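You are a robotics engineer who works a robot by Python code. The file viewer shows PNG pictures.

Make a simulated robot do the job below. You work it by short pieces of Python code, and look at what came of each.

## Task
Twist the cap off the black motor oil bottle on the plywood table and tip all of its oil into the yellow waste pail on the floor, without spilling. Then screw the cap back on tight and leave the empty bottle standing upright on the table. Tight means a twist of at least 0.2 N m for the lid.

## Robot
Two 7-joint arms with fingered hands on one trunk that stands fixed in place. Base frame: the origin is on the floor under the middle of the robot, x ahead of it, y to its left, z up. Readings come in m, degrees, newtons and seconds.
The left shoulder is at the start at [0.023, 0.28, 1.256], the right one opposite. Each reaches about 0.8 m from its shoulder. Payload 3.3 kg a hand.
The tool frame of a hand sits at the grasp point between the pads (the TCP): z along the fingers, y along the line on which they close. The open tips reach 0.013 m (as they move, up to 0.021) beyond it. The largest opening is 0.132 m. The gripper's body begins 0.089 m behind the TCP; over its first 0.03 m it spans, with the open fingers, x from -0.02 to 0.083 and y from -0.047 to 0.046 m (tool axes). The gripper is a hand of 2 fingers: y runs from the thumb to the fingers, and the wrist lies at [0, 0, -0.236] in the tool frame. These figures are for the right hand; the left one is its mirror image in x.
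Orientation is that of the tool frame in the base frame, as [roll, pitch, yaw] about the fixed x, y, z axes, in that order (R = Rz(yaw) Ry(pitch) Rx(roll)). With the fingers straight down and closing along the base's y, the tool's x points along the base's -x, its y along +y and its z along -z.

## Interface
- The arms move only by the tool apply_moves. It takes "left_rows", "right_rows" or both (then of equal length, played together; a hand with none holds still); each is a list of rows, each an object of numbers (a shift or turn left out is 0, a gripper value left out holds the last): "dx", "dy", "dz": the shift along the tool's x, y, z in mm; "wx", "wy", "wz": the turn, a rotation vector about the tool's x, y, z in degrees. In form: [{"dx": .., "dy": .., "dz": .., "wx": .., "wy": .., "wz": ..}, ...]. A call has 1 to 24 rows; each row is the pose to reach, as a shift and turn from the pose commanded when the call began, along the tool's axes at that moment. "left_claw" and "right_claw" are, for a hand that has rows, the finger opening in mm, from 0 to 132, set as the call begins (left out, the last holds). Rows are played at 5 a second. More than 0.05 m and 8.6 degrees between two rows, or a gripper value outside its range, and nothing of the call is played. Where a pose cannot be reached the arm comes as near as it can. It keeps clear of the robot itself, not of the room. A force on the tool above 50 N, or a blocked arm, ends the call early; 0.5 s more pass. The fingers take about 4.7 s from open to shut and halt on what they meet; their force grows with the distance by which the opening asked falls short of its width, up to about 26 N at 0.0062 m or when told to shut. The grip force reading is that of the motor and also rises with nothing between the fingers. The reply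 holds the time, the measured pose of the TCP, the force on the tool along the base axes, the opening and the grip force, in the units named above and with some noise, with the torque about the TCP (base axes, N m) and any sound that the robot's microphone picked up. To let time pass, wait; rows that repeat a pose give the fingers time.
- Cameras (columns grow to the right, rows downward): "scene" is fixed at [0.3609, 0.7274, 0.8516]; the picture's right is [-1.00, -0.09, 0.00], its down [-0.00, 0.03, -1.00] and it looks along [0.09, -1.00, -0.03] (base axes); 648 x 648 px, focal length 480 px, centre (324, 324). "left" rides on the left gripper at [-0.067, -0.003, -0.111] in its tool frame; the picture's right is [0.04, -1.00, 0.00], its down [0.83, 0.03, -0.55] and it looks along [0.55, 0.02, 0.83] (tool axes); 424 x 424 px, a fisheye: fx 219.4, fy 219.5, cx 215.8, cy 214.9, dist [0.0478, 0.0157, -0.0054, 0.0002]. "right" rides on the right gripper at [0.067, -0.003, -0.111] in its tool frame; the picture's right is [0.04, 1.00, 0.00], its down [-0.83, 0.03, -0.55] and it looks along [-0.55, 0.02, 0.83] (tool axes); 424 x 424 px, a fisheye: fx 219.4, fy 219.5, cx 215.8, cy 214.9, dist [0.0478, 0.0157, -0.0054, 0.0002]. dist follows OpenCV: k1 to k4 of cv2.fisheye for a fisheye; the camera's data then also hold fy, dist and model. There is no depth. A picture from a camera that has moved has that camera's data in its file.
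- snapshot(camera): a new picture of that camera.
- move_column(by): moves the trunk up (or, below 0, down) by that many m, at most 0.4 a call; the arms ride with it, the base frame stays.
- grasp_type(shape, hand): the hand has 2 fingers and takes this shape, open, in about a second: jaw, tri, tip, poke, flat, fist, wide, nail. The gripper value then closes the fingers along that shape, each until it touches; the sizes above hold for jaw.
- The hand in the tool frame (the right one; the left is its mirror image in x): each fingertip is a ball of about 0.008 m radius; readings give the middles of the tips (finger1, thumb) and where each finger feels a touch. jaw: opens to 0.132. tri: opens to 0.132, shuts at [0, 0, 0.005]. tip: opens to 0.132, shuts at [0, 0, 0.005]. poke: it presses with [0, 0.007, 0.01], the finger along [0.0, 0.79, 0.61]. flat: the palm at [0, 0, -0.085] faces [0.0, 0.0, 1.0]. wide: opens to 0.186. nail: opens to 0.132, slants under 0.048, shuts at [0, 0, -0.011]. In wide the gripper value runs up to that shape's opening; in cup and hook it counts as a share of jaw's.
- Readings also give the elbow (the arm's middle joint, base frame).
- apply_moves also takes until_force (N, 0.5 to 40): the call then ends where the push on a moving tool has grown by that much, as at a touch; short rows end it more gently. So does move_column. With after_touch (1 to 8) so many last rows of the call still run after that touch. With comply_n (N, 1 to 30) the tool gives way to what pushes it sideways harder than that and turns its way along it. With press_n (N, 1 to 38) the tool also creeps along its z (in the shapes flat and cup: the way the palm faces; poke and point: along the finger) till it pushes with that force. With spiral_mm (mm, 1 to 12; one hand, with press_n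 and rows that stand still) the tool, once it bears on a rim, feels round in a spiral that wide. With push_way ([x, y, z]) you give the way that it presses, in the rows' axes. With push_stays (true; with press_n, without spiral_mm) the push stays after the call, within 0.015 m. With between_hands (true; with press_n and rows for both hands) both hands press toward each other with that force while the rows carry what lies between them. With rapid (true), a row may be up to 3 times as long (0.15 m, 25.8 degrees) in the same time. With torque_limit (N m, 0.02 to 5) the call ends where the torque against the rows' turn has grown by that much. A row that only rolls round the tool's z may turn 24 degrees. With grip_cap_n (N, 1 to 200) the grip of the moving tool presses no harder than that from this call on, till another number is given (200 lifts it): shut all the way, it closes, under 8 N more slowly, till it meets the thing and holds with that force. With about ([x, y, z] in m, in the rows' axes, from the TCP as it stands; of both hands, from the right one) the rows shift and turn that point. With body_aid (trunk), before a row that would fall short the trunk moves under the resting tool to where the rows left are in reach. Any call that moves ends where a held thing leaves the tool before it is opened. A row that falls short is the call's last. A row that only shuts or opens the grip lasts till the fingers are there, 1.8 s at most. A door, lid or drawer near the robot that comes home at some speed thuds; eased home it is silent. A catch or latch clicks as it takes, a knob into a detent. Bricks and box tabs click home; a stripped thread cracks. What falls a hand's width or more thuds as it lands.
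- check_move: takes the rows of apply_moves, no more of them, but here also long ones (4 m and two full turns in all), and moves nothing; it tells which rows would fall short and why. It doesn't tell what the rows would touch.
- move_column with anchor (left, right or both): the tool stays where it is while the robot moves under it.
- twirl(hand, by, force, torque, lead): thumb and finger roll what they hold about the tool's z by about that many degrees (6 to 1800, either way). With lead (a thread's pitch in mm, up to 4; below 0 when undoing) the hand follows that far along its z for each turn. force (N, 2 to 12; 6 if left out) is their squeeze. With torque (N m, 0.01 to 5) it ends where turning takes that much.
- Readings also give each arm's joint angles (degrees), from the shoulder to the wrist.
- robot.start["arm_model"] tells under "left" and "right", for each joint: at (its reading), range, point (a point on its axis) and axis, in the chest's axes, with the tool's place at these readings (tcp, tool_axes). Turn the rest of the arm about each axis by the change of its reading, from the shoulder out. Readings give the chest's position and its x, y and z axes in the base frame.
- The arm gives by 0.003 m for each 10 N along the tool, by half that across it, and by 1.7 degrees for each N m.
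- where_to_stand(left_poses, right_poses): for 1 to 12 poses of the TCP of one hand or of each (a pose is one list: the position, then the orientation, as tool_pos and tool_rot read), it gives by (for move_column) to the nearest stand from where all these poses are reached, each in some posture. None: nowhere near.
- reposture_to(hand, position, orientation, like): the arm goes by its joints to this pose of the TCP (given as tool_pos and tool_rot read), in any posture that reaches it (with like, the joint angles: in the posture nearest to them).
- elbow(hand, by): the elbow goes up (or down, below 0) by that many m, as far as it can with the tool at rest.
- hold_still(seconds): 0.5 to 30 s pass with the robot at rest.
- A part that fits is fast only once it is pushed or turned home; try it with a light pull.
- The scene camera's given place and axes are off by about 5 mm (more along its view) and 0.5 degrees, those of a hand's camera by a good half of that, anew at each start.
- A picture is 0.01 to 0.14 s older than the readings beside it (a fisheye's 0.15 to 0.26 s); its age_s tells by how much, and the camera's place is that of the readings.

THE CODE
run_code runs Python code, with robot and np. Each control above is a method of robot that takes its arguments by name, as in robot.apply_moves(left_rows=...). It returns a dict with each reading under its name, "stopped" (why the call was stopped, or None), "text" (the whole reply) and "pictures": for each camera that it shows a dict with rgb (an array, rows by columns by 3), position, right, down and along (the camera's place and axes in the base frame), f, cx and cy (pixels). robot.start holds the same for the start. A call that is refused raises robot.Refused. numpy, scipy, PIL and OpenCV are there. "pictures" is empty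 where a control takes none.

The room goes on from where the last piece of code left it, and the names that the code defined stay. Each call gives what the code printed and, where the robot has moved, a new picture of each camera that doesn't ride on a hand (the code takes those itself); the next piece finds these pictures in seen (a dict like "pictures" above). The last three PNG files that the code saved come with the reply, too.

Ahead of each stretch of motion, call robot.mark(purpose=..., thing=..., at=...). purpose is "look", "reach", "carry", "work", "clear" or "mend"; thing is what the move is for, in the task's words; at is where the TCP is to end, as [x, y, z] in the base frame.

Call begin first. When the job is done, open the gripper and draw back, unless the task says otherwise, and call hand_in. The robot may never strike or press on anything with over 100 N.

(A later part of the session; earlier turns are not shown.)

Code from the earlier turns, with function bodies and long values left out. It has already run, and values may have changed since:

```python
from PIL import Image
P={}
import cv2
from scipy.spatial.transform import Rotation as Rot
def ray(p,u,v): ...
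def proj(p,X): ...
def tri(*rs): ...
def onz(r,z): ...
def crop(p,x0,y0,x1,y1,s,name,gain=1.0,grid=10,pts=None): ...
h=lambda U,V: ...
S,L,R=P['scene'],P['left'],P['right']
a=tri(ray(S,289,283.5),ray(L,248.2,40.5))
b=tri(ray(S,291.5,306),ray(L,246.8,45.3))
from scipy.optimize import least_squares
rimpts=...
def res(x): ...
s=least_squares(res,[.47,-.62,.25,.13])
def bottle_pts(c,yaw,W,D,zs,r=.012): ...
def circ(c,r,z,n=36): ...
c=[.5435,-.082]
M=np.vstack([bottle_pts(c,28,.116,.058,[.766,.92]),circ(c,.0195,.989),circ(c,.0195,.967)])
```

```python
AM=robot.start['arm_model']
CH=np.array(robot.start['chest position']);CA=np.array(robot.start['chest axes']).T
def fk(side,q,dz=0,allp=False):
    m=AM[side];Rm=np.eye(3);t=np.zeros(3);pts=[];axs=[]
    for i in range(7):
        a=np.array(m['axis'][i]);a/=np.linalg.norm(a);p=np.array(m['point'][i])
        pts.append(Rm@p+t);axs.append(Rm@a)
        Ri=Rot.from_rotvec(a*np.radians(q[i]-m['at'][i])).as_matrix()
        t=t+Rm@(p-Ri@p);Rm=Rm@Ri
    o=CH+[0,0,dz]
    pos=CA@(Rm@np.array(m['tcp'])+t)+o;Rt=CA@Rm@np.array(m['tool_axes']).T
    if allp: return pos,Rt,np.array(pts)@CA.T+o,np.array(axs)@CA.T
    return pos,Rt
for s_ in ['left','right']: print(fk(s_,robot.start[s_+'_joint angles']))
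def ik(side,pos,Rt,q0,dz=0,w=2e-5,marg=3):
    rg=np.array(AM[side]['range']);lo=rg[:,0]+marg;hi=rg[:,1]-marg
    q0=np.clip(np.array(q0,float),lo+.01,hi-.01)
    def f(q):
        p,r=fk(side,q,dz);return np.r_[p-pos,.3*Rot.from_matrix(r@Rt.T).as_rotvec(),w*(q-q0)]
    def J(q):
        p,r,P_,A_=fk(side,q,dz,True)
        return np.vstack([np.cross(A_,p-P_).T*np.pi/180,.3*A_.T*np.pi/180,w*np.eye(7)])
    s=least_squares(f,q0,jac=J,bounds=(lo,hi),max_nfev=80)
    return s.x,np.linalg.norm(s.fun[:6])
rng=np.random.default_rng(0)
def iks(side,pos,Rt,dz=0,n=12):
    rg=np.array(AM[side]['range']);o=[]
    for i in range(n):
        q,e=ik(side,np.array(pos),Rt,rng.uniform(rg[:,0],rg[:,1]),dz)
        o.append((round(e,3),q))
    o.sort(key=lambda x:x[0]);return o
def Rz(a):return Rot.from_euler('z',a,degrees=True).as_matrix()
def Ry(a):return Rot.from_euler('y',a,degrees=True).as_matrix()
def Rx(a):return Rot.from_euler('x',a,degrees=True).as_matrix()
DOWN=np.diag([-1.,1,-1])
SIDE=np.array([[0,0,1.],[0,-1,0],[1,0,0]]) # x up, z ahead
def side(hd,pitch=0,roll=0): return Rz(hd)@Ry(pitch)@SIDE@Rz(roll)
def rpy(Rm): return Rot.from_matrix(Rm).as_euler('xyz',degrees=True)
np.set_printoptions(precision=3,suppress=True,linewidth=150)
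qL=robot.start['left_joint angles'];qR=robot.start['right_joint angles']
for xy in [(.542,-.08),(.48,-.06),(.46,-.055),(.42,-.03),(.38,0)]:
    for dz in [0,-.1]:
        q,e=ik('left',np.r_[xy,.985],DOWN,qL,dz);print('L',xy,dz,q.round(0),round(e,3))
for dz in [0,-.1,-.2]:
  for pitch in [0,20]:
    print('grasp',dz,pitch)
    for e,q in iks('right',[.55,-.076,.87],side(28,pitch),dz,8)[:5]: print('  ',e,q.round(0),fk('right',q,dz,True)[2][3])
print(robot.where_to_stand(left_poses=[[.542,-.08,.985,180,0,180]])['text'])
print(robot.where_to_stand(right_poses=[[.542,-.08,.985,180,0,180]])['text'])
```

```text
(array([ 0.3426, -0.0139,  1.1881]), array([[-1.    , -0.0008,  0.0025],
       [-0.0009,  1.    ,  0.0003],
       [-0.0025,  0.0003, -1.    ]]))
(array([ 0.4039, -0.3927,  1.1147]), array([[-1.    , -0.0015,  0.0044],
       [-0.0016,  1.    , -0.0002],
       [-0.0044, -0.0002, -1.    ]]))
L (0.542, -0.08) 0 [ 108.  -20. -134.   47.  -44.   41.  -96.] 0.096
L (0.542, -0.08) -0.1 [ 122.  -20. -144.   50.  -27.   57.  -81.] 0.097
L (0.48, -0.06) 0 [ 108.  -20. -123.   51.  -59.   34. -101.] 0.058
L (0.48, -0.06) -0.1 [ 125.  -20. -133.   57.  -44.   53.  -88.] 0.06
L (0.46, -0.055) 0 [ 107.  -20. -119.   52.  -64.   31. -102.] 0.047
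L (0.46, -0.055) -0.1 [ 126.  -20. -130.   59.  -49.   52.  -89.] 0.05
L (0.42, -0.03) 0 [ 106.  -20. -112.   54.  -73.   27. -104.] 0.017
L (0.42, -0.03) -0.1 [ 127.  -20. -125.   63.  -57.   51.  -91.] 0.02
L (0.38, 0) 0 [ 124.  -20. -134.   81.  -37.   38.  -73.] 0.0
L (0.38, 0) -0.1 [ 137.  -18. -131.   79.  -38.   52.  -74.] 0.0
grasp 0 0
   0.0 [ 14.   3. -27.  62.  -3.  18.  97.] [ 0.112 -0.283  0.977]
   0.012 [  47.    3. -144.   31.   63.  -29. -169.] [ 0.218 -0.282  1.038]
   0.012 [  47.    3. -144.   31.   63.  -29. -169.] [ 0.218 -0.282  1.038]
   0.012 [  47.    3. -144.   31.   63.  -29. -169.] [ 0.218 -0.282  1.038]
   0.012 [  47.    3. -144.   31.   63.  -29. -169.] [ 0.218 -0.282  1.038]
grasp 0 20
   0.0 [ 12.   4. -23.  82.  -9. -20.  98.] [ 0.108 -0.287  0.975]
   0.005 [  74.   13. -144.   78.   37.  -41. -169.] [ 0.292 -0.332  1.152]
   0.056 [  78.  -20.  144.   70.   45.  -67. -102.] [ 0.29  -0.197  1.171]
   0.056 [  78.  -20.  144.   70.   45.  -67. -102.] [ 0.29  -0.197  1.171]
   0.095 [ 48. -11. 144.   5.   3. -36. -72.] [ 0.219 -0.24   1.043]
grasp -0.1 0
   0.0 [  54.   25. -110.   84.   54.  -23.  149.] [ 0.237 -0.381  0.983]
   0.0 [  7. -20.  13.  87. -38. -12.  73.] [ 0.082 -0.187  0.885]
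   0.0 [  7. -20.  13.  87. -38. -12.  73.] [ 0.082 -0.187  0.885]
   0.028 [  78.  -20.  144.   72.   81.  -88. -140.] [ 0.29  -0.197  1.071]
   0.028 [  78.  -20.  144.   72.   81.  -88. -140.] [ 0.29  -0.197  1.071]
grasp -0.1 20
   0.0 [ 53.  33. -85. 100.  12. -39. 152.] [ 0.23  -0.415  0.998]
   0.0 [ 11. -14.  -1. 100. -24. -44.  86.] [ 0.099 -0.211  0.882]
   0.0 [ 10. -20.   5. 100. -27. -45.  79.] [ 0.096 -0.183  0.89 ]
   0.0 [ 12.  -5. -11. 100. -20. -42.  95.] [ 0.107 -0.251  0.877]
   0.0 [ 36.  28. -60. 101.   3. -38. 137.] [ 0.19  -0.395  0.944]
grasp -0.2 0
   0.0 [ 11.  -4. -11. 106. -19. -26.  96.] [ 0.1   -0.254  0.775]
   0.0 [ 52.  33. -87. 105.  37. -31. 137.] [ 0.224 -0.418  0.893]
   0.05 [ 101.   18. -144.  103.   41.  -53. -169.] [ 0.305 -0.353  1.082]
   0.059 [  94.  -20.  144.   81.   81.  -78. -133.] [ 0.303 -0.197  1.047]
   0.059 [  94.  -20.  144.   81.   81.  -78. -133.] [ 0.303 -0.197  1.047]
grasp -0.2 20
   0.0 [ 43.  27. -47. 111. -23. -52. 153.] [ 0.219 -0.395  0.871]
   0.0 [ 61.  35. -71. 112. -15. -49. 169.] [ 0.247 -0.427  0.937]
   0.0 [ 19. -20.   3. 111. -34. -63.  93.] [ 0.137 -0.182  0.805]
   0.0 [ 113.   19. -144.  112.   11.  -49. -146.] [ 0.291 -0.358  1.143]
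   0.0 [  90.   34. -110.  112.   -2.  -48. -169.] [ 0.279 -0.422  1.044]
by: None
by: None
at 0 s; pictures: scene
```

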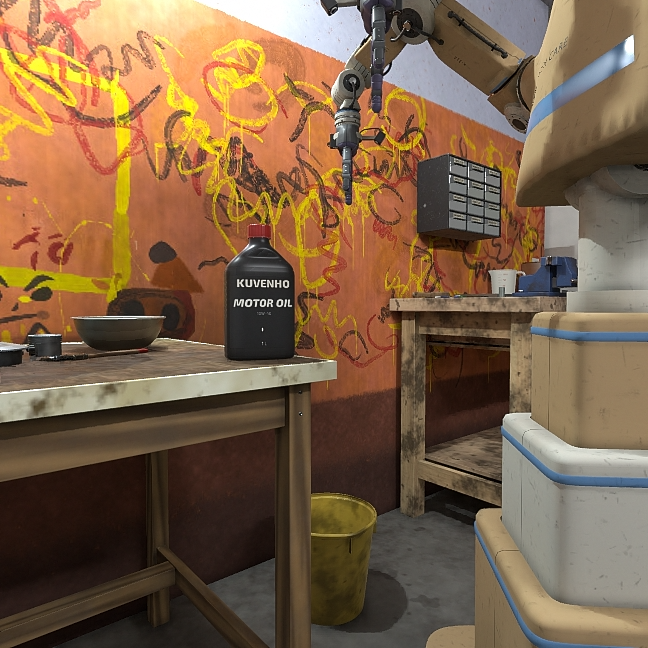

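```python
def pose(r,s): return np.array(r[s+'_tool_pos']),Rot.from_euler('xyz',r[s+'_tool_rot'],degrees=True).as_matrix()
pL,RL=pose(robot.start,'left');pR,RR=pose(robot.start,'right')
def intool(p,u,v,pp,Rp,xplane):
    o,d=ray(p,u,v);o=Rp.T@(o-pp);d=Rp.T@d;return o+d*(xplane-o[0])/d[0]
for u,xp in [((183,505),-.012),((197,430),-.01),((220,412),0),((700,486),-.012),((686,414),-.01),((662,397),0),((250,700),-.012)]: print(intool(L,*h(*u),pL,RL,xp))
print('chest front',tri(ray(S,*h(1033,405)),ray(L,*h(430,540))))
u=Rz(28)@[1,0,0]
B0=np.array([.5425,-.081])
pre=np.r_[B0,.875]-u*.10
for dz in [0]:
  for q3 in [-40,-25,-10,5]:
    q,e=ik('right',pre,side(28),[0,3,q3,80,0,0,97],dz);print(q.round(0),e,fk('right',q,dz,True)[2][3])
q,e=ik('right',pre,side(28),[0,5,-25,80,0,0,97],0)
for t in np.linspace(0,1,11):
    p,r,P_,A_=fk('right',np.array(qR)*(1-t)+q*t,0,True);print(round(t,1),p,r[:,2],P_[3],P_[5])
for xy in [(.36,.0),(.38,0.02),(.36,.04),(.40,.05)]:
  for z in [.92,1.0]:
    for hd in [45,60,75]:
        q2,e=ik('right',np.r_[xy,z],side(hd),q,0);P_=fk('right',q2,0,True)[2];print(xy,z,hd,q2.round(0),round(e,3),P_[3],P_[5])
    ql,e=ik('left',np.r_[xy,z+.11],DOWN,qL,0);print('   L',ql.round(0),round(e,3))
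```

```text
[-0.012  0.05  -0.053]
[-0.01   0.062 -0.022]
[0.    0.07  0.005]
[-0.012 -0.054 -0.052]
[-0.01  -0.067 -0.022]
[ 0.    -0.075  0.005]
[-0.012  0.023 -0.09 ]
chest front (array([ 0.13, -0.01,  1.02]), [0.0167, 0.0167])
[ -5.  16. -29.  88.   3.  15. 102.] 2.333368009030507e-06 [ 0.018 -0.349  0.971]
[ -7.  13. -23.  88.  -3.  15.  98.] 2.0720890142848794e-06 [ 0.011 -0.336  0.968]
[ -8.  10. -18.  88.  -9.  15.  95.] 1.9663727897047172e-06 [ 0.006 -0.323  0.966]
[ -9.   7. -12.  87. -15.  14.  91.] 2.0621193536603214e-06 [ 0.002 -0.309  0.965]
0.0 [ 0.404 -0.393  1.115] [ 0.004 -0.    -1.   ] [ 0.256 -0.237  1.426] [ 0.403 -0.393  1.351]
0.1 [ 0.363 -0.514  1.082] [-0.139 -0.266 -0.954] [ 0.289 -0.252  1.373] [ 0.396 -0.451  1.307]
0.2 [ 0.307 -0.621  1.095] [-0.314 -0.533 -0.786] [ 0.309 -0.266  1.314] [ 0.382 -0.495  1.28 ]
0.3 [ 0.266 -0.699  1.153] [-0.446 -0.753 -0.483] [ 0.315 -0.279  1.252] [ 0.372 -0.521  1.267]
0.4 [ 0.265 -0.735  1.238] [-0.458 -0.885 -0.086] [ 0.308 -0.29   1.19 ] [ 0.374 -0.526  1.259]
0.5 [ 0.318 -0.722  1.317] [-0.302 -0.899  0.317] [ 0.286 -0.3    1.129] [ 0.389 -0.51   1.242]
0.6 [ 0.412 -0.66   1.351] [ 0.008 -0.785  0.62 ] [ 0.251 -0.308  1.075] [ 0.41  -0.474  1.205]
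0.7 [ 0.515 -0.554  1.314] [ 0.396 -0.553  0.733] [ 0.204 -0.316  1.029] [ 0.421 -0.423  1.141]
0.8 [ 0.582 -0.418  1.202] [ 0.744 -0.235  0.626] [ 0.147 -0.323  0.994] [ 0.406 -0.362  1.054]
0.9 [ 0.569 -0.269  1.039] [0.931 0.124 0.344] [ 0.081 -0.33   0.973] [ 0.349 -0.298  0.958]
1.0 [ 0.454 -0.128  0.875] [ 0.883  0.469 -0.   ] [ 0.012 -0.337  0.969] [ 0.246 -0.239  0.875]
(0.36, 0.0) 0.92 45 [-11.  13. -35. 103.  -8.   5.  93.] 0.0 [-0.015 -0.331  0.97 ] [ 0.193 -0.167  0.92 ]
(0.36, 0.0) 0.92 60 [ -0.  21. -35.  98. -22.  11. 103.] 0.0 [ 0.041 -0.37   0.977] [ 0.242 -0.205  0.92 ]
(0.36, 0.0) 0.92 75 [ 14.  25. -39.  87. -36.  23. 107.] 0.0 [ 0.106 -0.386  0.996] [ 0.299 -0.228  0.92 ]
   L [ 132.  -18. -130.   87.  -36.   41.  -69.] 0.0
(0.36, 0.0) 1.0 45 [-12.  14. -34. 121.  -9. -12.  96.] 0.0 [-0.015 -0.336  0.971] [ 0.193 -0.167  1.   ]
(0.36, 0.0) 1.0 60 [  1.  24. -32. 116. -24.  -3. 113.] 0.0 [ 0.046 -0.384  0.983] [ 0.242 -0.205  1.   ]
(0.36, 0.0) 1.0 75 [ 14.  28. -34. 105. -37.  12. 120.] 0.0 [ 0.106 -0.402  1.003] [ 0.299 -0.228  1.   ]
   L [ 141.  -16. -128.   83.  -39.   54.  -72.] 0.0
(0.38, 0.02) 0.92 45 [ -7.  10. -36.  99.  -8.   4.  92.] 0.0 [ 0.005 -0.313  0.965] [ 0.213 -0.147  0.92 ]
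(0.38, 0.02) 0.92 60 [  4.  17. -36.  93. -23.  10. 103.] 0.0 [ 0.061 -0.351  0.974] [ 0.262 -0.185  0.92 ]
(0.38, 0.02) 0.92 75 [ 18.  21. -41.  82. -36.  22. 107.] 0.0 [ 0.127 -0.366  0.996] [ 0.319 -0.208  0.92 ]
   L [ 131.  -16. -133.   86.  -36.   42.  -73.] 0.0
(0.38, 0.02) 1.0 45 [ -7.  10. -35. 116.  -9. -13.  96.] 0.0 [ 0.005 -0.316  0.966] [ 0.213 -0.147  1.   ]
(0.38, 0.02) 1.0 60 [  5.  19. -33. 111. -25.  -4. 112.] 0.0 [ 0.066 -0.363  0.978] [ 0.262 -0.185  1.   ]
(0.38, 0.02) 1.0 75 [ 18.  23. -35. 100. -38.  11. 119.] 0.0 [ 0.126 -0.382  1.001] [ 0.319 -0.208  1.   ]
   L [ 141.  -14. -131.   82.  -38.   54.  -76.] 0.0
(0.36, 0.04) 0.92 45 [-10.   7. -38.  99.  -6.   4.  89.] 0.0 [-0.009 -0.301  0.965] [ 0.193 -0.127  0.92 ]
(0.36, 0.04) 0.92 60 [  1.  15. -38.  95. -21.   8. 100.] 0.0 [ 0.047 -0.34   0.97 ] [ 0.242 -0.165  0.92 ]
(0.36, 0.04) 0.92 75 [ 15.  19. -41.  85. -35.  19. 106.] 0.0 [ 0.113 -0.358  0.988] [ 0.299 -0.188  0.92 ]
   L [ 134.  -11. -132.   95.  -35.   38.  -71.] 0.0
(0.36, 0.04) 1.0 45 [-10.   7. -38. 117.  -6. -13.  90.] 0.0 [-0.011 -0.3    0.966] [ 0.193 -0.127  1.   ]
(0.36, 0.04) 1.0 60 [  2.  17. -36. 113. -23.  -7. 109.] 0.0 [ 0.052 -0.35   0.973] [ 0.242 -0.165  1.   ]
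(0.36, 0.04) 1.0 75 [ 15.  22. -36. 103. -37.   7. 118.] 0.0 [ 0.115 -0.372  0.993] [ 0.299 -0.188  1.   ]
   L [ 143.   -9. -129.   92.  -38.   50.  -74.] 0.0
(0.4, 0.05) 0.92 45 [ -3.   4. -37.  92.  -7.   3.  91.] 0.0 [ 0.027 -0.286  0.963] [ 0.233 -0.117  0.92 ]
(0.4, 0.05) 0.92 60 [  8.  12. -38.  87. -23.   9. 101.] 0.0 [ 0.083 -0.324  0.972] [ 0.282 -0.155  0.92 ]
(0.4, 0.05) 0.92 75 [ 23.  15. -43.  74. -36.  22. 106.] 0.0 [ 0.149 -0.339  0.998] [ 0.339 -0.178  0.92 ]
   L [ 131.  -12. -137.   86.  -35.   42.  -77.] 0.0
(0.4, 0.05) 1.0 45 [ -3.   5. -37. 110.  -8. -14.  93.] 0.0 [ 0.027 -0.287  0.963] [ 0.233 -0.117  1.   ]
(0.4, 0.05) 1.0 60 [  9.  14. -35. 105. -25.  -6. 110.] 0.0 [ 0.087 -0.333  0.975] [ 0.282 -0.155  1.   ]
(0.4, 0.05) 1.0 75 [ 22.  18. -37.  93. -38.   9. 117.] 0.0 [ 0.148 -0.353  1.001] [ 0.339 -0.178  1.   ]
   L [ 140.  -11. -135.   82.  -38.   54.  -80.] 0.0
at 0 s; pictures: none, as the robot has not moved
```

```python
from scipy.spatial.transform import Slerp
CMD={'left':(pL.copy(),RL.copy()),'right':(pR.copy(),RR.copy())}
def rows_of(s,poses,base=None):
    p0,R0=base or CMD[s];o=[]
    for p,Rm in poses:
        d=R0.T@(np.array(p)-p0)*1000;w=np.degrees(Rot.from_matrix(R0.T@Rm).as_rotvec())
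        o.append(dict(dx=float(d[0]),dy=float(d[1]),dz=float(d[2]),wx=float(w[0]),wy=float(w[1]),wz=float(w[2])))
    return o
def interp(a,b,ts):
    sl=Slerp([0,1],Rot.from_matrix([a[1],b[1]]))
    return [(np.array(a[0])*(1-t)+np.array(b[0])*t,sl(min(max(t,0),1)).as_matrix()) for t in ts]
lin=lambda n:np.arange(1,n+1)/n
pre=np.r_[B0,.88]-u*.10
for roll in [0,180]:
    r=robot.check_move(right_rows=rows_of('right',interp(CMD['right'],(pre,side(28,0,roll)),lin(22))));print(roll,r)
# other way round
for hd in [-60,-90,90,120]:
    mid=(np.array([.42,-.33,1.0]),side(28+hd,90)) 
    mid=(mid[0],Rot.from_rotvec(Rz(28)@[0,-np.radians(45),0]).as_matrix()@mid[1])
    ps=interp(CMD['right'],mid,lin(12))+interp(mid,(pre,side(28)),lin(12))
    print(hd,robot.check_move(right_rows=rows_of('right',ps))['text'])
```

```text
0 {'stopped': None, 'text': 'right hand would fall short: row 12, 13, 14, 15, 16, 17, 18, 19, 20, 21, 22 (row 12: joint 3, 5 at its end (1 is at the shoulder); short by 0.016 m and 8.0 degrees; another posture of the arm reaches the last pose; with body_aid the robot looks for a place from which the rows are in reach)\nright fingertips at the last pose, as now bent (base frame): [[0.492, -0.191, 0.881], [0.423, -0.06, 0.881]]', 'right hand would fall short': 'row 12, 13, 14, 15, 16, 17, 18, 19, 20, 21, 22 (row 12: joint 3, 5 at its end (1 is at the shoulder); short by 0.016 m and 8.0 degrees; another posture of the arm reaches the last pose; with body_aid the robot looks for a place from which the rows are in reach)', 'right fingertips at the last pose, as now bent (base frame)': [[0.492, -0.191, 0.881], [0.423, -0.06, 0.881]], 'pictures': {}}
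180 {'stopped': None, 'text': 'right hand would fall short: row 13, 14, 15, 16, 17, 18, 19, 20, 21, 22 (row 13: joint 3, 5 at its end (1 is at the shoulder); short by 0.004 m and 1.0 degrees; another posture of the arm reaches the last pose; with body_aid the robot looks for a place from which the rows are in reach)\nright fingertips at the last pose, as now bent (base frame): [[0.423, -0.06, 0.881], [0.492, -0.191, 0.881]]', 'right hand would fall short': 'row 13, 14, 15, 16, 17, 18, 19, 20, 21, 22 (row 13: joint 3, 5 at its end (1 is at the shoulder); short by 0.004 m and 1.0 degrees; another posture of the arm reaches the last pose; with body_aid the robot looks for a place from which the rows are in reach)', 'right fingertips at the last pose, as now bent (base frame)': [[0.423, -0.06, 0.881], [0.492, -0.191, 0.881]], 'pictures': {}}
-60 right hand would fall short: row 15, 16, 17, 18, 19, 20, 21, 22, 23, 24 (row 15: joint 3, 5 at its end (1 is at the shoulder); short by 0.011 m and 4.0 degrees; another posture of the arm reaches the last pose; with body_aid the robot looks for a place from which the rows are in reach)
right fingertips at the last pose, as now bent (base frame): [[0.492, -0.191, 0.881], [0.423, -0.06, 0.881]]
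-90 right hand would fall short: row 15, 16, 17, 18, 19, 20, 21, 22, 23, 24 (row 15: joint 3, 5 at its end (1 is at the shoulder); short by 0.013 m and 6.0 degrees; another posture of the arm reaches the last pose; with body_aid the robot looks for a place from which the rows are in reach)
right fingertips at the last pose, as now bent (base frame): [[0.492, -0.191, 0.881], [0.423, -0.06, 0.881]]
90 right hand would fall short: row 16, 17, 18, 19, 20, 21, 22, 23, 24 (row 16: joint 3, 5 at its end (1 is at the shoulder); short by 0.018 m and 7.0 degrees; another posture of the arm reaches the last pose; with body_aid the robot looks for a place from which the rows are in reach)
right fingertips at the last pose, as now bent (base frame): [[0.492, -0.191, 0.881], [0.423, -0.06, 0.881]]
120 right hand would fall short: row 16, 17, 18, 19, 20, 21, 22, 23, 24 (row 16: joint 3, 5 at its end (1 is at the shoulder); short by 0.013 m and 6.0 degrees; another posture of the arm reaches the last pose; with body_aid the robot looks for a place from which the rows are in reach)
right fingertips at the last pose, as now bent (base frame): [[0.492, -0.191, 0.881], [0.423, -0.06, 0.881]]
at 0 s; pictures: scene
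```

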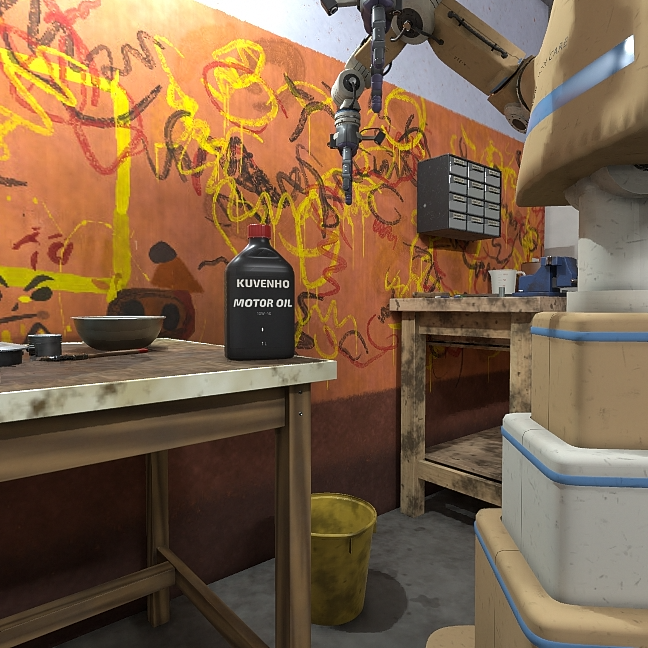

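```python
def plan(side_,q0,q1,N=16,wj=.002,wr=.12,marg=5,dz=0):
    rg=np.array(AM[side_]['range']);lo=np.tile(rg[:,0]+marg,N-1);hi=np.tile(rg[:,1]-marg,N-1)
    Q=np.array([np.array(q0)*(1-t)+np.array(q1)*t for t in lin(N)[:-1]])
    def f(x):
        Qs=np.vstack([q0,x.reshape(-1,7),q1]);F=[fk(side_,q,dz) for q in Qs]
        return np.concatenate([np.r_[F[i+1][0]-F[i][0],wr/1.414*(F[i+1][1]-F[i][1]).ravel(),wj*(Qs[i+1]-Qs[i])] for i in range(N)])
    sp=np.zeros((N*19,(N-1)*7),bool)
    for i in range(N): sp[i*19:(i+1)*19,max(0,(i-1)*7):(i+1)*7]=1
    s=least_squares(f,np.clip(Q.ravel(),lo+.01,hi-.01),bounds=(lo,hi),jac_sparsity=sp,max_nfev=40)
    return np.vstack([q0,s.x.reshape(-1,7),q1])
qpre,e=ik('right',pre,side(28),[0,0,-5,80,-20,0,90],0)
for wj in [.001,.003]:
    Q=plan('right',qR,qpre,wj=wj)
    ps=[fk('right',q) for q in Q]
    for q,(p,r) in zip(Q,ps): print(q.round(0),p,r[:,2],r[:,0])
    print(robot.check_move(right_rows=rows_of('right',ps[1:]))['text'])
```

```text
[129. -14. 114.  90.  77.  37. 107.] [ 0.404 -0.393  1.115] [ 0.004 -0.    -1.   ] [-1.    -0.002 -0.004]
[120. -16. 109.  83.  78.  30. 104.] [ 0.433 -0.396  1.086] [ 0.022 -0.069 -0.997] [-0.987 -0.159 -0.011]
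[112. -17. 104.  77.  79.  23. 101.] [ 0.463 -0.398  1.058] [ 0.053 -0.134 -0.99 ] [-0.949 -0.315 -0.008]
[104. -18.  97.  70.  79.  15.  99.] [ 0.492 -0.401  1.029] [ 0.095 -0.191 -0.977] [-0.885 -0.465  0.005]
[ 95. -18.  88.  62.  79.   6.  97.] [ 0.519 -0.403  1.001] [ 0.147 -0.239 -0.96 ] [-0.795 -0.606  0.029]
[ 85. -18.  74.  55.  79.  -6.  98.] [ 0.544 -0.402  0.975] [ 0.212 -0.286 -0.935] [-0.679 -0.731  0.07 ]
[ 73. -18.  52.  52.  79. -23. 101.] [ 0.563 -0.397  0.953] [ 0.285 -0.332 -0.899] [-0.54  -0.831  0.135]
[ 58. -18.  25.  59.  79. -39. 104.] [ 0.568 -0.382  0.937] [ 0.376 -0.391 -0.84 ] [-0.395 -0.888  0.236]
[ 42. -18.   7.  72.  76. -43. 105.] [ 0.563 -0.358  0.927] [ 0.498 -0.449 -0.742] [-0.263 -0.893  0.364]
[ 28. -18.  -3.  83.  67. -39. 106.] [ 0.555 -0.331  0.919] [ 0.63  -0.462 -0.624] [-0.141 -0.859  0.493]
[ 16. -18.  -8.  91.  55. -32. 107.] [ 0.544 -0.302  0.912] [ 0.751 -0.428 -0.504] [-0.036 -0.788  0.615]
[  5. -17. -10.  95.  41. -23. 106.] [ 0.531 -0.273  0.906] [ 0.853 -0.351 -0.386] [ 0.045 -0.687  0.726]
[ -3. -15. -10.  97.  28. -15. 104.] [ 0.517 -0.244  0.9  ] [ 0.933 -0.234 -0.275] [ 0.101 -0.56   0.822]
[ -8. -11. -10.  97.  15.  -7. 102.] [ 0.503 -0.215  0.895] [ 0.981 -0.082 -0.176] [ 0.126 -0.418  0.9  ]
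[-11.  -7.  -8.  95.   2.   1.  98.] [ 0.487 -0.185  0.89 ] [ 0.991  0.095 -0.095] [ 0.117 -0.27   0.956]
[-12.  -2.  -6.  92. -10.   7.  93.] [ 0.471 -0.156  0.885] [ 0.958  0.283 -0.035] [ 0.074 -0.127  0.989]
[-10.   2.  -6.  88. -22.  12.  87.] [ 0.454 -0.128  0.88 ] [ 0.883  0.469 -0.   ] [-0.  0.  1.]
right hand would fall short: row 7, 8, 9, 10, 11, 12, 13, 14, 15, 16 (row 7: the arm would meet the robot's body; short by 0.022 m and 12.0 degrees; another posture of the arm reaches the last pose; with body_aid the robot looks for a place from which the rows are in reach)
right fingertips at the last pose, as now bent (base frame): [[0.492, -0.191, 0.881], [0.423, -0.06, 0.881]]
[129. -14. 114.  90.  77.  37. 107.] [ 0.404 -0.393  1.115] [ 0.004 -0.    -1.   ] [-1.    -0.002 -0.004]
[119. -16. 108.  81.  76.  34. 106.] [ 0.431 -0.416  1.088] [-0.027 -0.163 -0.986] [-0.991 -0.125  0.048]
[109. -18. 102.  72.  74.  31. 106.] [ 0.458 -0.438  1.061] [-0.038 -0.322 -0.946] [-0.962 -0.244  0.122]
[ 99. -18.  94.  63.  72.  28. 105.] [ 0.485 -0.458  1.034] [-0.024 -0.471 -0.882] [-0.911 -0.352  0.213]
[ 89. -18.  85.  54.  68.  25. 105.] [ 0.51  -0.476  1.007] [ 0.018 -0.609 -0.793] [-0.837 -0.443  0.322]
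[ 79. -18.  75.  48.  63.  23. 105.] [ 0.534 -0.489  0.982] [ 0.092 -0.731 -0.676] [-0.739 -0.505  0.446]
[ 69. -18.  64.  43.  57.  22. 106.] [ 0.557 -0.495  0.957] [ 0.203 -0.822 -0.533] [-0.626 -0.527  0.575]
[ 58. -18.  52.  42.  49.  22. 106.] [ 0.574 -0.491  0.936] [ 0.346 -0.86  -0.375] [-0.51  -0.508  0.694]
[ 46. -18.  41.  45.  40.  22. 105.] [ 0.585 -0.474  0.919] [ 0.506 -0.833 -0.223] [-0.411 -0.46   0.787]
[ 34. -18.  31.  50.  31.  23. 104.] [ 0.587 -0.443  0.906] [ 0.654 -0.749 -0.105] [-0.336 -0.412  0.847]
[ 24. -18.  24.  57.  23.  24. 101.] [ 0.581 -0.402  0.897] [ 0.775 -0.631 -0.027] [-0.276 -0.376  0.885]
[ 15. -17.  17.  63.  15.  23.  99.] [ 0.57  -0.359  0.89 ] [ 0.876 -0.482  0.027] [-0.215 -0.34   0.916]
[  7. -14.  12.  69.   7.  22.  96.] [ 0.554 -0.314  0.885] [ 0.95  -0.305  0.059] [-0.153 -0.295  0.943]
[  1. -10.   7.  75.  -1.  21.  94.] [ 0.535 -0.268  0.882] [ 0.991 -0.111  0.069] [-0.094 -0.238  0.967]
[-4. -6.  2. 80. -9. 18. 91.] [ 0.511 -0.221  0.881] [0.994 0.089 0.061] [-0.045 -0.168  0.985]
[ -8.  -2.  -2.  84. -16.  15.  89.] [ 0.485 -0.174  0.88 ] [0.957 0.286 0.036] [-0.012 -0.087  0.996]
[-10.   2.  -6.  88. -22.  12.  87.] [ 0.454 -0.128  0.88 ] [ 0.883  0.469 -0.   ] [-0.  0.  1.]
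right hand would fall short: row 5, 6, 8, 9, 10, 11, 12, 13, 14, 15, 16 (row 5: the arm would meet the robot's body; short by 0.027 m and 10.0 degrees; another posture of the arm reaches the last pose; with body_aid the robot looks for a place from which the rows are in reach)
right fingertips at the last pose, as now bent (base frame): [[0.492, -0.191, 0.881], [0.423, -0.06, 0.881]]
at 0 s; pictures: scene
```

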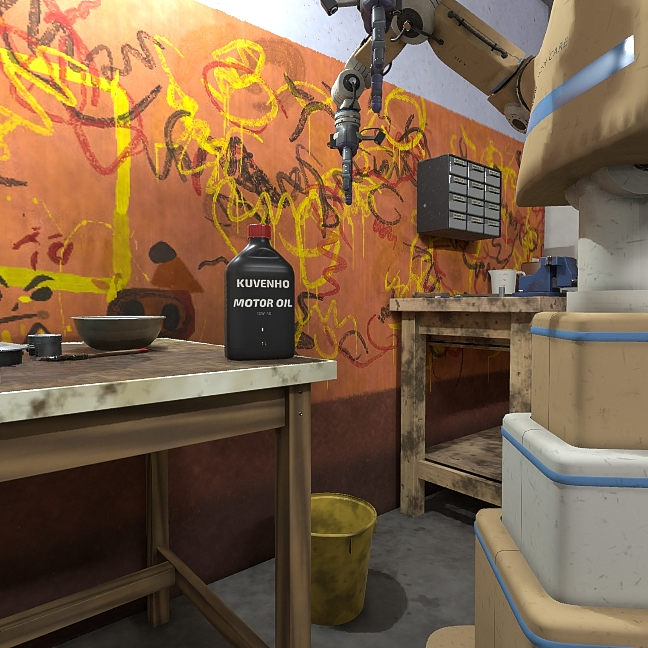

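```python
def plan2(side_,q0,q1,q2min,N=20,wj=.002,wr=.12,marg=6,dz=0):
    rg=np.array(AM[side_]['range']);lo=np.tile(rg[:,0]+marg,(N-1,1));hi=np.tile(rg[:,1]-marg,N-1)
    lo[:,1]=np.minimum(q0[1]+np.arange(1,N)*3,q2min);lo=lo.ravel()
    Q=np.array([np.array(q0)*(1-t)+np.array(q1)*t for t in lin(N)[:-1]])
    def f(x):
        Qs=np.vstack([q0,x.reshape(-1,7),q1]);F=[fk(side_,q,dz) for q in Qs]
        return np.concatenate([np.r_[F[i+1][0]-F[i][0],wr/1.414*(F[i+1][1]-F[i][1]).ravel(),wj*(Qs[i+1]-Qs[i])] for i in range(N)])
    sp=np.zeros((N*19,(N-1)*7),bool)
    for i in range(N): sp[i*19:(i+1)*19,max(0,(i-1)*7):(i+1)*7]=1
    s=least_squares(f,np.clip(Q.ravel(),lo+.01,hi-.01),bounds=(lo,hi),jac_sparsity=sp,max_nfev=30)
    return np.vstack([q0,s.x.reshape(-1,7),q1])
qpre,e=ik('right',pre,side(28),[0,10,-20,80,-5,0,95],0)
cands={}
for q2min in [-8,0]:
  for wj in [.001,.003]:
    Q=plan2('right',qR,qpre,q2min,wj=wj)
    ps=[fk('right',q) for q in Q];cands[(q2min,wj)]=(Q,ps)
    print('---',q2min,wj)
    for q,(p,r) in list(zip(Q,ps))[::2]: print(q.round(0),p,r[:,2])
    print(robot.check_move(right_rows=rows_of('right',ps[1:]))['text'])
```

```text
--- -8 0.001
[129. -14. 114.  90.  77.  37. 107.] [ 0.404 -0.393  1.115] [ 0.004 -0.    -1.   ]
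[118.  -8. 114.  75.  78.  28. 100.] [ 0.46  -0.401  1.065] [ 0.06   0.017 -0.998]
[105.  -8. 106.  62.  78.  13.  94.] [ 0.513 -0.405  1.016] [ 0.152 -0.035 -0.988]
[91. -8. 86. 48. 78. -9. 93.] [ 0.56  -0.405  0.969] [ 0.265 -0.075 -0.961]
[ 72.  -8.  44.  44.  78. -48.  99.] [ 0.581 -0.392  0.939] [ 0.346 -0.084 -0.934]
[ 47.  -8.   6.  68.  75. -69. 105.] [ 0.575 -0.359  0.923] [ 0.47  -0.188 -0.862]
[ 26.  -8. -10.  89.  61. -60. 110.] [ 0.558 -0.314  0.911] [ 0.659 -0.266 -0.703]
[  9.  -7. -17.  99.  43. -42. 112.] [ 0.535 -0.267  0.902] [ 0.832 -0.231 -0.505]
[ -4.  -2. -20. 100.  26. -22. 111.] [ 0.51  -0.22   0.894] [ 0.951 -0.074 -0.299]
[ -9.   5. -20.  97.  10.  -3. 106.] [ 0.483 -0.173  0.887] [ 0.976  0.179 -0.122]
[ -8.  12. -20.  89.  -6.  14.  96.] [ 0.454 -0.128  0.88 ] [ 0.883  0.469 -0.   ]
right hand would fall short: row 10, 11, 12, 13, 14, 15, 16, 17, 18, 19, 20 (row 10: the arm would meet the robot's body; short by 0.015 m and 9.0 degrees; another posture of the arm reaches the last pose; with body_aid the robot looks for a place from which the rows are in reach)
right fingertips at the last pose, as now bent (base frame): [[0.492, -0.191, 0.881], [0.423, -0.06, 0.881]]
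--- -8 0.003
[129. -14. 114.  90.  77.  37. 107.] [ 0.404 -0.393  1.115] [ 0.004 -0.    -1.   ]
[114.  -8. 106.  71.  78.  29. 106.] [ 0.45  -0.45   1.067] [ 0.003 -0.137 -0.991]
[ 98.  -8.  92.  55.  76.  21. 106.] [ 0.492 -0.493  1.023] [ 0.015 -0.377 -0.926]
[ 83.  -8.  75.  42.  69.  13. 107.] [ 0.531 -0.526  0.981] [ 0.088 -0.612 -0.786]
[ 67.  -8.  53.  35.  58.   8. 109.] [ 0.567 -0.542  0.942] [ 0.246 -0.782 -0.573]
[ 48.  -8.  31.  38.  45.   8. 111.] [ 0.592 -0.528  0.911] [ 0.488 -0.812 -0.319]
[ 30.  -8.  16.  50.  34.  12. 111.] [ 0.594 -0.468  0.892] [ 0.725 -0.677 -0.124]
[ 14.  -6.   5.  63.  24.  15. 108.] [ 0.577 -0.387  0.882] [ 0.894 -0.448 -0.018]
[  3.  -1.  -5.  73.  14.  16. 104.] [ 0.547 -0.301  0.878] [ 0.988 -0.151  0.029]
[ -5.   5. -13.  82.   4.  16. 100.] [ 0.505 -0.214  0.877] [0.985 0.168 0.03 ]
[ -8.  12. -20.  89.  -6.  14.  96.] [ 0.454 -0.128  0.88 ] [ 0.883  0.469 -0.   ]
right hand would fall short: row 11, 18 (row 11: the arm would meet the robot's body; short by 0.028 m and 12.0 degrees; another posture of the arm reaches the last pose; with body_aid the robot looks for a place from which the rows are in reach)
right fingertips at the last pose, as now bent (base frame): [[0.492, -0.191, 0.881], [0.423, -0.06, 0.881]]
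--- 0 0.001
[129. -14. 114.  90.  77.  37. 107.] [ 0.404 -0.393  1.115] [ 0.004 -0.    -1.   ]
[115.  -8. 109.  70.  78.  31. 105.] [ 0.456 -0.439  1.067] [ 0.006 -0.114 -0.993]
[101.  -2.  98.  48.  78.  20. 105.] [ 0.505 -0.481  1.021] [ 0.061 -0.248 -0.967]
[ 86.   0.  66.  31.  78.  -6. 113.] [ 0.544 -0.51   0.983] [ 0.154 -0.411 -0.898]
[ 61.   0.   8.  41.  78. -48. 125.] [ 0.56  -0.506  0.961] [ 0.252 -0.58  -0.775]
[ 35.   0. -17.  69.  76. -44. 127.] [ 0.553 -0.449  0.94 ] [ 0.499 -0.698 -0.514]
[ 17.   0. -24.  84.  66. -27. 125.] [ 0.535 -0.386  0.924] [ 0.723 -0.62  -0.305]
[  3.   2. -25.  90.  50. -12. 122.] [ 0.516 -0.323  0.912] [ 0.893 -0.423 -0.151]
[ -6.   5. -24.  93.  33.   1. 116.] [ 0.497 -0.26   0.901] [ 0.988 -0.148 -0.049]
[ -9.   8. -22.  92.  14.   9. 107.] [ 0.477 -0.194  0.89 ] [ 0.986  0.164 -0.   ]
[ -8.  12. -20.  89.  -6.  14.  96.] [ 0.454 -0.128  0.88 ] [ 0.883  0.469 -0.   ]
right hand would fall short: row 9, 19 (row 9: the arm would meet the robot's body; short by 0.023 m and 11.0 degrees; another posture of the arm reaches the last pose; with body_aid the robot looks for a place from which the rows are in reach)
right fingertips at the last pose, as now bent (base frame): [[0.492, -0.191, 0.881], [0.423, -0.06, 0.881]]
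--- 0 0.003
[129. -14. 114.  90.  77.  37. 107.] [ 0.404 -0.393  1.115] [ 0.004 -0.    -1.   ]
[114.  -8. 108.  68.  76.  31. 106.] [ 0.46  -0.451  1.063] [-0.004 -0.166 -0.986]
[ 99.  -2.  99.  46.  72.  25. 106.] [ 0.511 -0.503  1.012] [ 0.043 -0.352 -0.935]
[ 85.   0.  84.  29.  62.  19. 107.] [ 0.557 -0.539  0.964] [ 0.145 -0.586 -0.797]
[ 70.   0.  64.  19.  47.  17. 109.] [ 0.597 -0.555  0.92 ] [ 0.338 -0.751 -0.567]
[ 52.   0.  41.  21.  30.  18. 111.] [ 0.622 -0.543  0.886] [ 0.603 -0.74  -0.299]
[ 34.   0.  22.  34.  17.  21. 112.] [ 0.622 -0.488  0.868] [ 0.829 -0.552 -0.092]
[ 19.   0.   9.  51.  10.  22. 109.] [ 0.597 -0.403  0.863] [ 0.95  -0.312  0.009]
[  6.   3.  -1.  65.   4.  21. 105.] [ 0.56  -0.312  0.864] [ 0.998 -0.046  0.043]
[ -2.   7. -11.  78.  -1.  18. 101.] [ 0.512 -0.22   0.87 ] [0.974 0.223 0.033]
[ -8.  12. -20.  89.  -6.  14.  96.] [ 0.454 -0.128  0.88 ] [ 0.883  0.469 -0.   ]
right hand would fall short: row 18 (row 18: the arm would meet the robot's body; short by 0.053 m and 351.0 degrees; another posture of the arm reaches the last pose; with body_aid the robot looks for a place from which the rows are in reach)
right fingertips at the last pose, as now bent (base frame): [[0.492, -0.191, 0.881], [0.423, -0.06, 0.881]]
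at 0 s; pictures: scene
```

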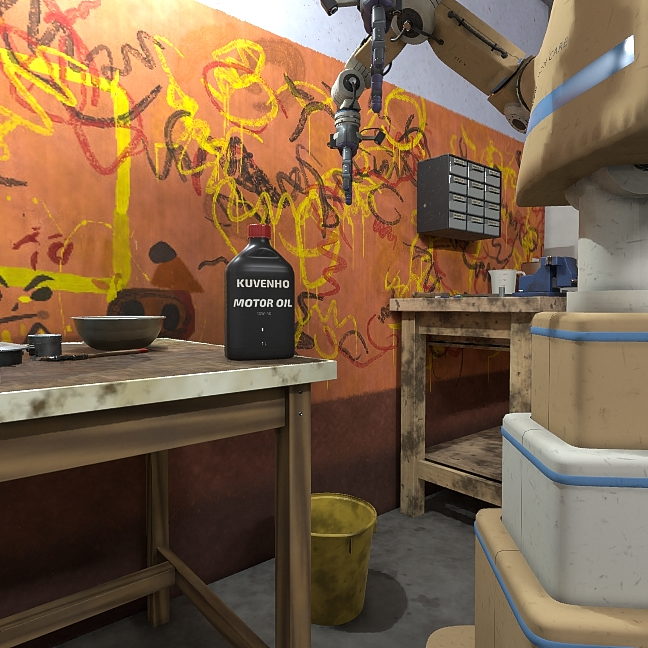

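```python
def rows_of(s,poses,base=None):
    p0,R0=base or CMD[s];o=[];prev=np.zeros(3)
    for p,Rm in poses:
        d=R0.T@(np.array(p)-p0)*1000;w=np.degrees(Rot.from_matrix(R0.T@Rm).as_rotvec())
        n=np.linalg.norm(w)
        if n>1e-6: w=min([w/n*(n+360*k) for k in (-1,0,1)],key=lambda c:np.linalg.norm(c-prev))
        prev=w
        o.append(dict(dx=float(d[0]),dy=float(d[1]),dz=float(d[2]),wx=float(w[0]),wy=float(w[1]),wz=float(w[2])))
    return o
def bdist(X):
    l=Rz(-28)@(X-np.r_[B0,0]);d=np.abs(l[:2])-[.056,.028];return np.linalg.norm(np.maximum(d,0))+min(d.max(),0)
def tipclear(p,r,hw=.055): return min(bdist(p+r@[0,s*hw,.005]) for s in(-1,1))-.008
def plan3(side_,q0,q1,q2min,N=20,wj=.002,wr=.12,marg=6,dz=0):
    rg=np.array(AM[side_]['range']);lo=np.tile(rg[:,0]+marg,(N-1,1));hi=np.tile(rg[:,1]-marg,N-1)
    lo[:,1]=np.minimum(q0[1]+np.arange(1,N)*3,q2min);lo=lo.ravel()
    Q=cands[(0,.003)][0][1:-1]
    def f(x):
        Qs=np.vstack([q0,x.reshape(-1,7),q1]);F=[fk(side_,q,dz) for q in Qs]
        return np.concatenate([np.r_[F[i+1][0]-F[i][0],wr/1.414*(F[i+1][1]-F[i][1]).ravel(),wj*(Qs[i+1]-Qs[i]),3*max(0,.04-tipclear(*F[i+1]))] for i in range(N)])
    sp=np.zeros((N*20,(N-1)*7),bool)
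    for i in range(N): sp[i*20:(i+1)*20,max(0,(i-1)*7):(i+1)*7]=1
    s=least_squares(f,np.clip(Q.ravel(),lo+.01,hi-.01),bounds=(lo,hi),jac_sparsity=sp,max_nfev=30)
    return np.vstack([q0,s.x.reshape(-1,7),q1])
from scipy.interpolate import CubicSpline
def resample(dense,dl=.04,da=7.5,ease=True):
    c=[0]
    for a,b in zip(dense[:-1],dense[1:]):
        c.append(c[-1]+max(np.linalg.norm(b[0]-a[0])/dl,np.degrees(Rot.from_matrix(a[1].T@b[1]).magnitude())/da,1e-9))
    c=np.array(c);n=int(np.ceil(c[-1]+(1.6 if ease else 0)))
    st=np.ones(n)
    if ease and n>=4: st[0]=st[-1]=.4;st[1]=st[-2]=.8
    ss=np.cumsum(st)/st.sum()*c[-1];o=[]
    for s in ss:
        i=min(np.searchsorted(c,s,side='right')-1,len(dense)-2);o+=interp(dense[i],dense[i+1],[(s-c[i])/(c[i+1]-c[i])])
    return o
pre=np.r_[B0,.88]-u*.11
qpre,e=ik('right',pre,side(28),[0,10,-20,80,-5,0,95],0)
C2={}
for q2min,wj in [(-4,.003),(0,.002),(0,.003),(3,.0015)]:
    Q=plan3('right',qR,qpre,q2min,wj=wj)
    cs=CubicSpline(np.linspace(0,1,len(Q)),Q);off=pR-fk('right',qR)[0]
    dense=[(fk('right',cs(t))[0]+off*(1-t),fk('right',cs(t))[1]) for t in np.linspace(0,1,101)]
    dense=[(p,Rot.from_matrix(r).as_matrix()) for p,r in dense];dense[-1]=(pre,side(28))
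    ps=resample(dense,.04,7.0);C2[(q2min,wj)]=ps
    print('---',q2min,wj,len(ps),'len',sum(np.linalg.norm(a[0]-b[0]) for a,b in zip(dense[1:],dense)),'clear',min(tipclear(*x) for x in ps),'minq4',Q[:,3].min())
    print(np.array([p for p,r in ps[::3]]).T)
    print(robot.check_move(right_rows=rows_of('right',dense[5::5]))['text'])
```

```text
--- -4 0.003 32 len 0.7921345531530297 clear 0.034626885993128936 minq4 25.398290910103245
[[ 0.416  0.47   0.509  0.54   0.566  0.584  0.591  0.578  0.546  0.5    0.451]
 [-0.404 -0.479 -0.523 -0.55  -0.564 -0.56  -0.528 -0.45  -0.351 -0.247 -0.148]
 [ 1.104  1.045  1.001  0.966  0.936  0.911  0.893  0.879  0.873  0.873  0.878]]
every row is in reach
right fingertips at the last pose, as now bent (base frame): [[0.483, -0.196, 0.881], [0.414, -0.065, 0.881]]
--- 0 0.002 33 len 0.7332207171131537 clear 0.03978163295792375 minq4 8.000000000000002
[[ 0.414  0.458  0.498  0.525  0.543  0.553  0.557  0.552  0.533  0.502  0.463]
 [-0.402 -0.458 -0.509 -0.537 -0.553 -0.554 -0.529 -0.481 -0.392 -0.284 -0.176]
 [ 1.106  1.061  1.018  0.986  0.96   0.939  0.923  0.908  0.895  0.886  0.881]]
every row is in reach
right fingertips at the last pose, as now bent (base frame): [[0.483, -0.196, 0.881], [0.414, -0.065, 0.881]]
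--- 0 0.003 33 len 0.8175974816097415 clear 0.034375620495738037 minq4 17.25745348236011
[[ 0.416  0.472  0.518  0.551  0.576  0.595  0.603  0.595  0.564  0.518  0.463]
 [-0.403 -0.473 -0.529 -0.555 -0.569 -0.568 -0.545 -0.485 -0.385 -0.278 -0.175]
 [ 1.104  1.048  0.997  0.961  0.93   0.905  0.887  0.874  0.868  0.869  0.875]]
every row is in reach
right fingertips at the last pose, as now bent (base frame): [[0.483, -0.196, 0.881], [0.414, -0.065, 0.881]]
--- 3 0.0015 32 len 0.7900888702931497 clear 0.03886228874608829 minq4 8.000000000000002
[[ 0.416  0.476  0.528  0.564  0.588  0.597  0.59   0.574  0.54   0.496  0.452]
 [-0.402 -0.459 -0.508 -0.54  -0.559 -0.551 -0.512 -0.454 -0.359 -0.249 -0.147]
 [ 1.104  1.047  0.993  0.951  0.919  0.899  0.886  0.879  0.876  0.876  0.879]]
every row is in reach
right fingertips at the last pose, as now bent (base frame): [[0.483, -0.196, 0.881], [0.414, -0.065, 0.881]]
at 0 s; pictures: scene
```

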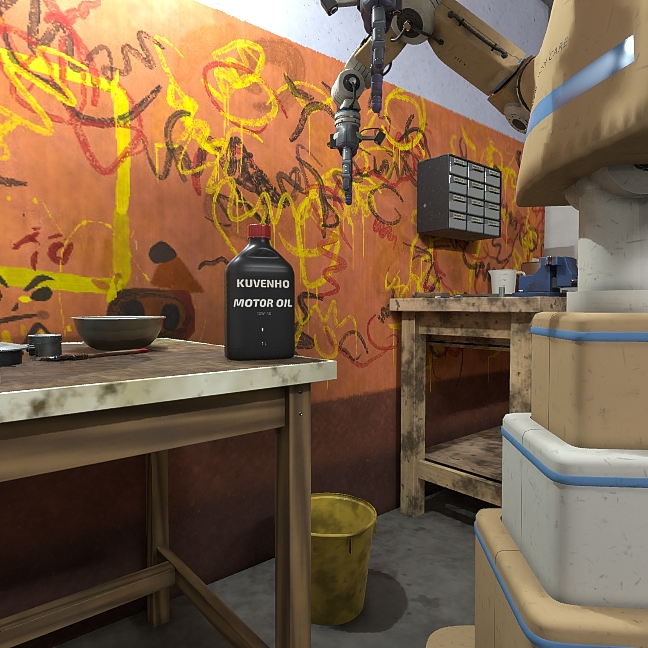

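```python
LOG=[]
def brief(r,sides=('left','right')):
    print('t',r.get('t'),'stopped',r.get('stopped'),'trunk',r.get('trunk travel left (down, up)'))
    for s in sides:
        p,Rm=pose(r,s)
        print(' ',s,np.round(p,4).tolist(),'err mm',((p-CMD[s][0])*1000).round(1),'deg',np.degrees(Rot.from_matrix(Rm@CMD[s][1].T).as_rotvec()).round(1),'F',r[s+'_wrist_force'],'M',r[s+'_moment'],'w',r[s+'_width'],'g',r[s+'_grasp_force'],'q',r[s+'_joint angles'])
    known=set(robot.start.keys())
    for k,v in r.items():
        if k not in known: print('  ',k,':',v)
def sync(r,s): CMD[s]=pose(r,s)
def go(left=None,right=None,quiet=False,**kw):
    global last
    a={}
    if left is not None:a['left_rows']=rows_of('left',left)
    if right is not None:a['right_rows']=rows_of('right',right)
    r=robot.apply_moves(**a,**kw);last=r;LOG.append(r)
    for s,ps in (('left',left),('right',right)):
        if ps is not None: CMD[s]=(np.array(ps[-1][0]),np.array(ps[-1][1]))
    if not quiet: brief(r)
    if r['stopped']:
        for s,ps in (('left',left),('right',right)):
            if ps is not None: sync(r,s)
    return r
def snap(c,name=None,s=2,gain=1.3):
    p=robot.snapshot(camera=c)['pictures'][c]
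    if name: crop(p,0,0,p['rgb'].shape[1],p['rgb'].shape[0],s,name,gain,grid=50)
    return p
ps=C2[(-4,.003)]
print(robot.check_move(right_rows=rows_of('right',ps[:22]))['text'])
robot.mark(purpose='reach',thing='black motor oil bottle',at=[float(x) for x in np.r_[B0,.88]-u*.005])
r=go(right=ps[:22],right_claw=90)
ck=robot.check_move(right_rows=rows_of('right',ps[22:]))['text'];print(ck)
if not r['stopped'] and np.linalg.norm(pose(r,'right')[0]-ps[21][0])<.01 and ck.startswith('every'):
    r=go(right=ps[22:])
R1=snap('right','right.png');L1=snap('left','left.png')
```

```text
every row is in reach
right fingertips at the last pose, as now bent (base frame): [[0.545, -0.512, 0.856], [0.617, -0.393, 0.906]]
t 5.9 stopped None trunk [-0.537, 0.224]
  left [0.3465, -0.0156, 1.187] err mm [-0.3  0.  -0.2] deg [0. 0. 0.] F [1.0, -0.6, 0.1] M [0.0, 0.03, 0.0] w 0.132 g 0.0 q [150.8, -17.7, -125.9, 75.7, -41.2, 67.6, -74.1]
  right [0.5766, -0.4488, 0.8814] err mm [-1.5  0.7  2. ] deg [ 0.2  0.1 -0.2] F [-0.3, -0.3, -0.3] M [-0.01, -0.01, 0.03] w 0.0903 g 0.1 q [24.4, -13.5, 45.8, 54.4, -10.1, 26.3, 79.7]
   right joints allow a turn about the tool's z of : [0.0, -360.0]
every row is in reach
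right fingertips at the last pose, as now bent (base frame): [[0.474, -0.176, 0.881], [0.424, -0.084, 0.881]]
t 9.1 stopped None trunk [-0.537, 0.224]
  left [0.3464, -0.0155, 1.1869] err mm [-0.4  0.1 -0.3] deg [0. 0. 0.] F [-0.1, -0.5, -0.1] M [-0.01, -0.03, -0.05] w 0.132 g 0.1 q [150.7, -17.9, -126.1, 75.4, -41.1, 67.8, -74.3]
  right [0.4423, -0.133, 0.8819] err mm [-3.1 -0.4  1.9] deg [-0.1 -0.1 -0.2] F [0.6, -0.1, -0.4] M [-0.01, 0.02, 0.01] w 0.0903 g 0.0 q [-11.2, -8.8, 12.0, 88.9, -41.7, 7.1, 75.6]
   right joints allow a turn about the tool's z of : [20.0, -300.0]
at 9 s; pictures: scene, right.png, left.png
```

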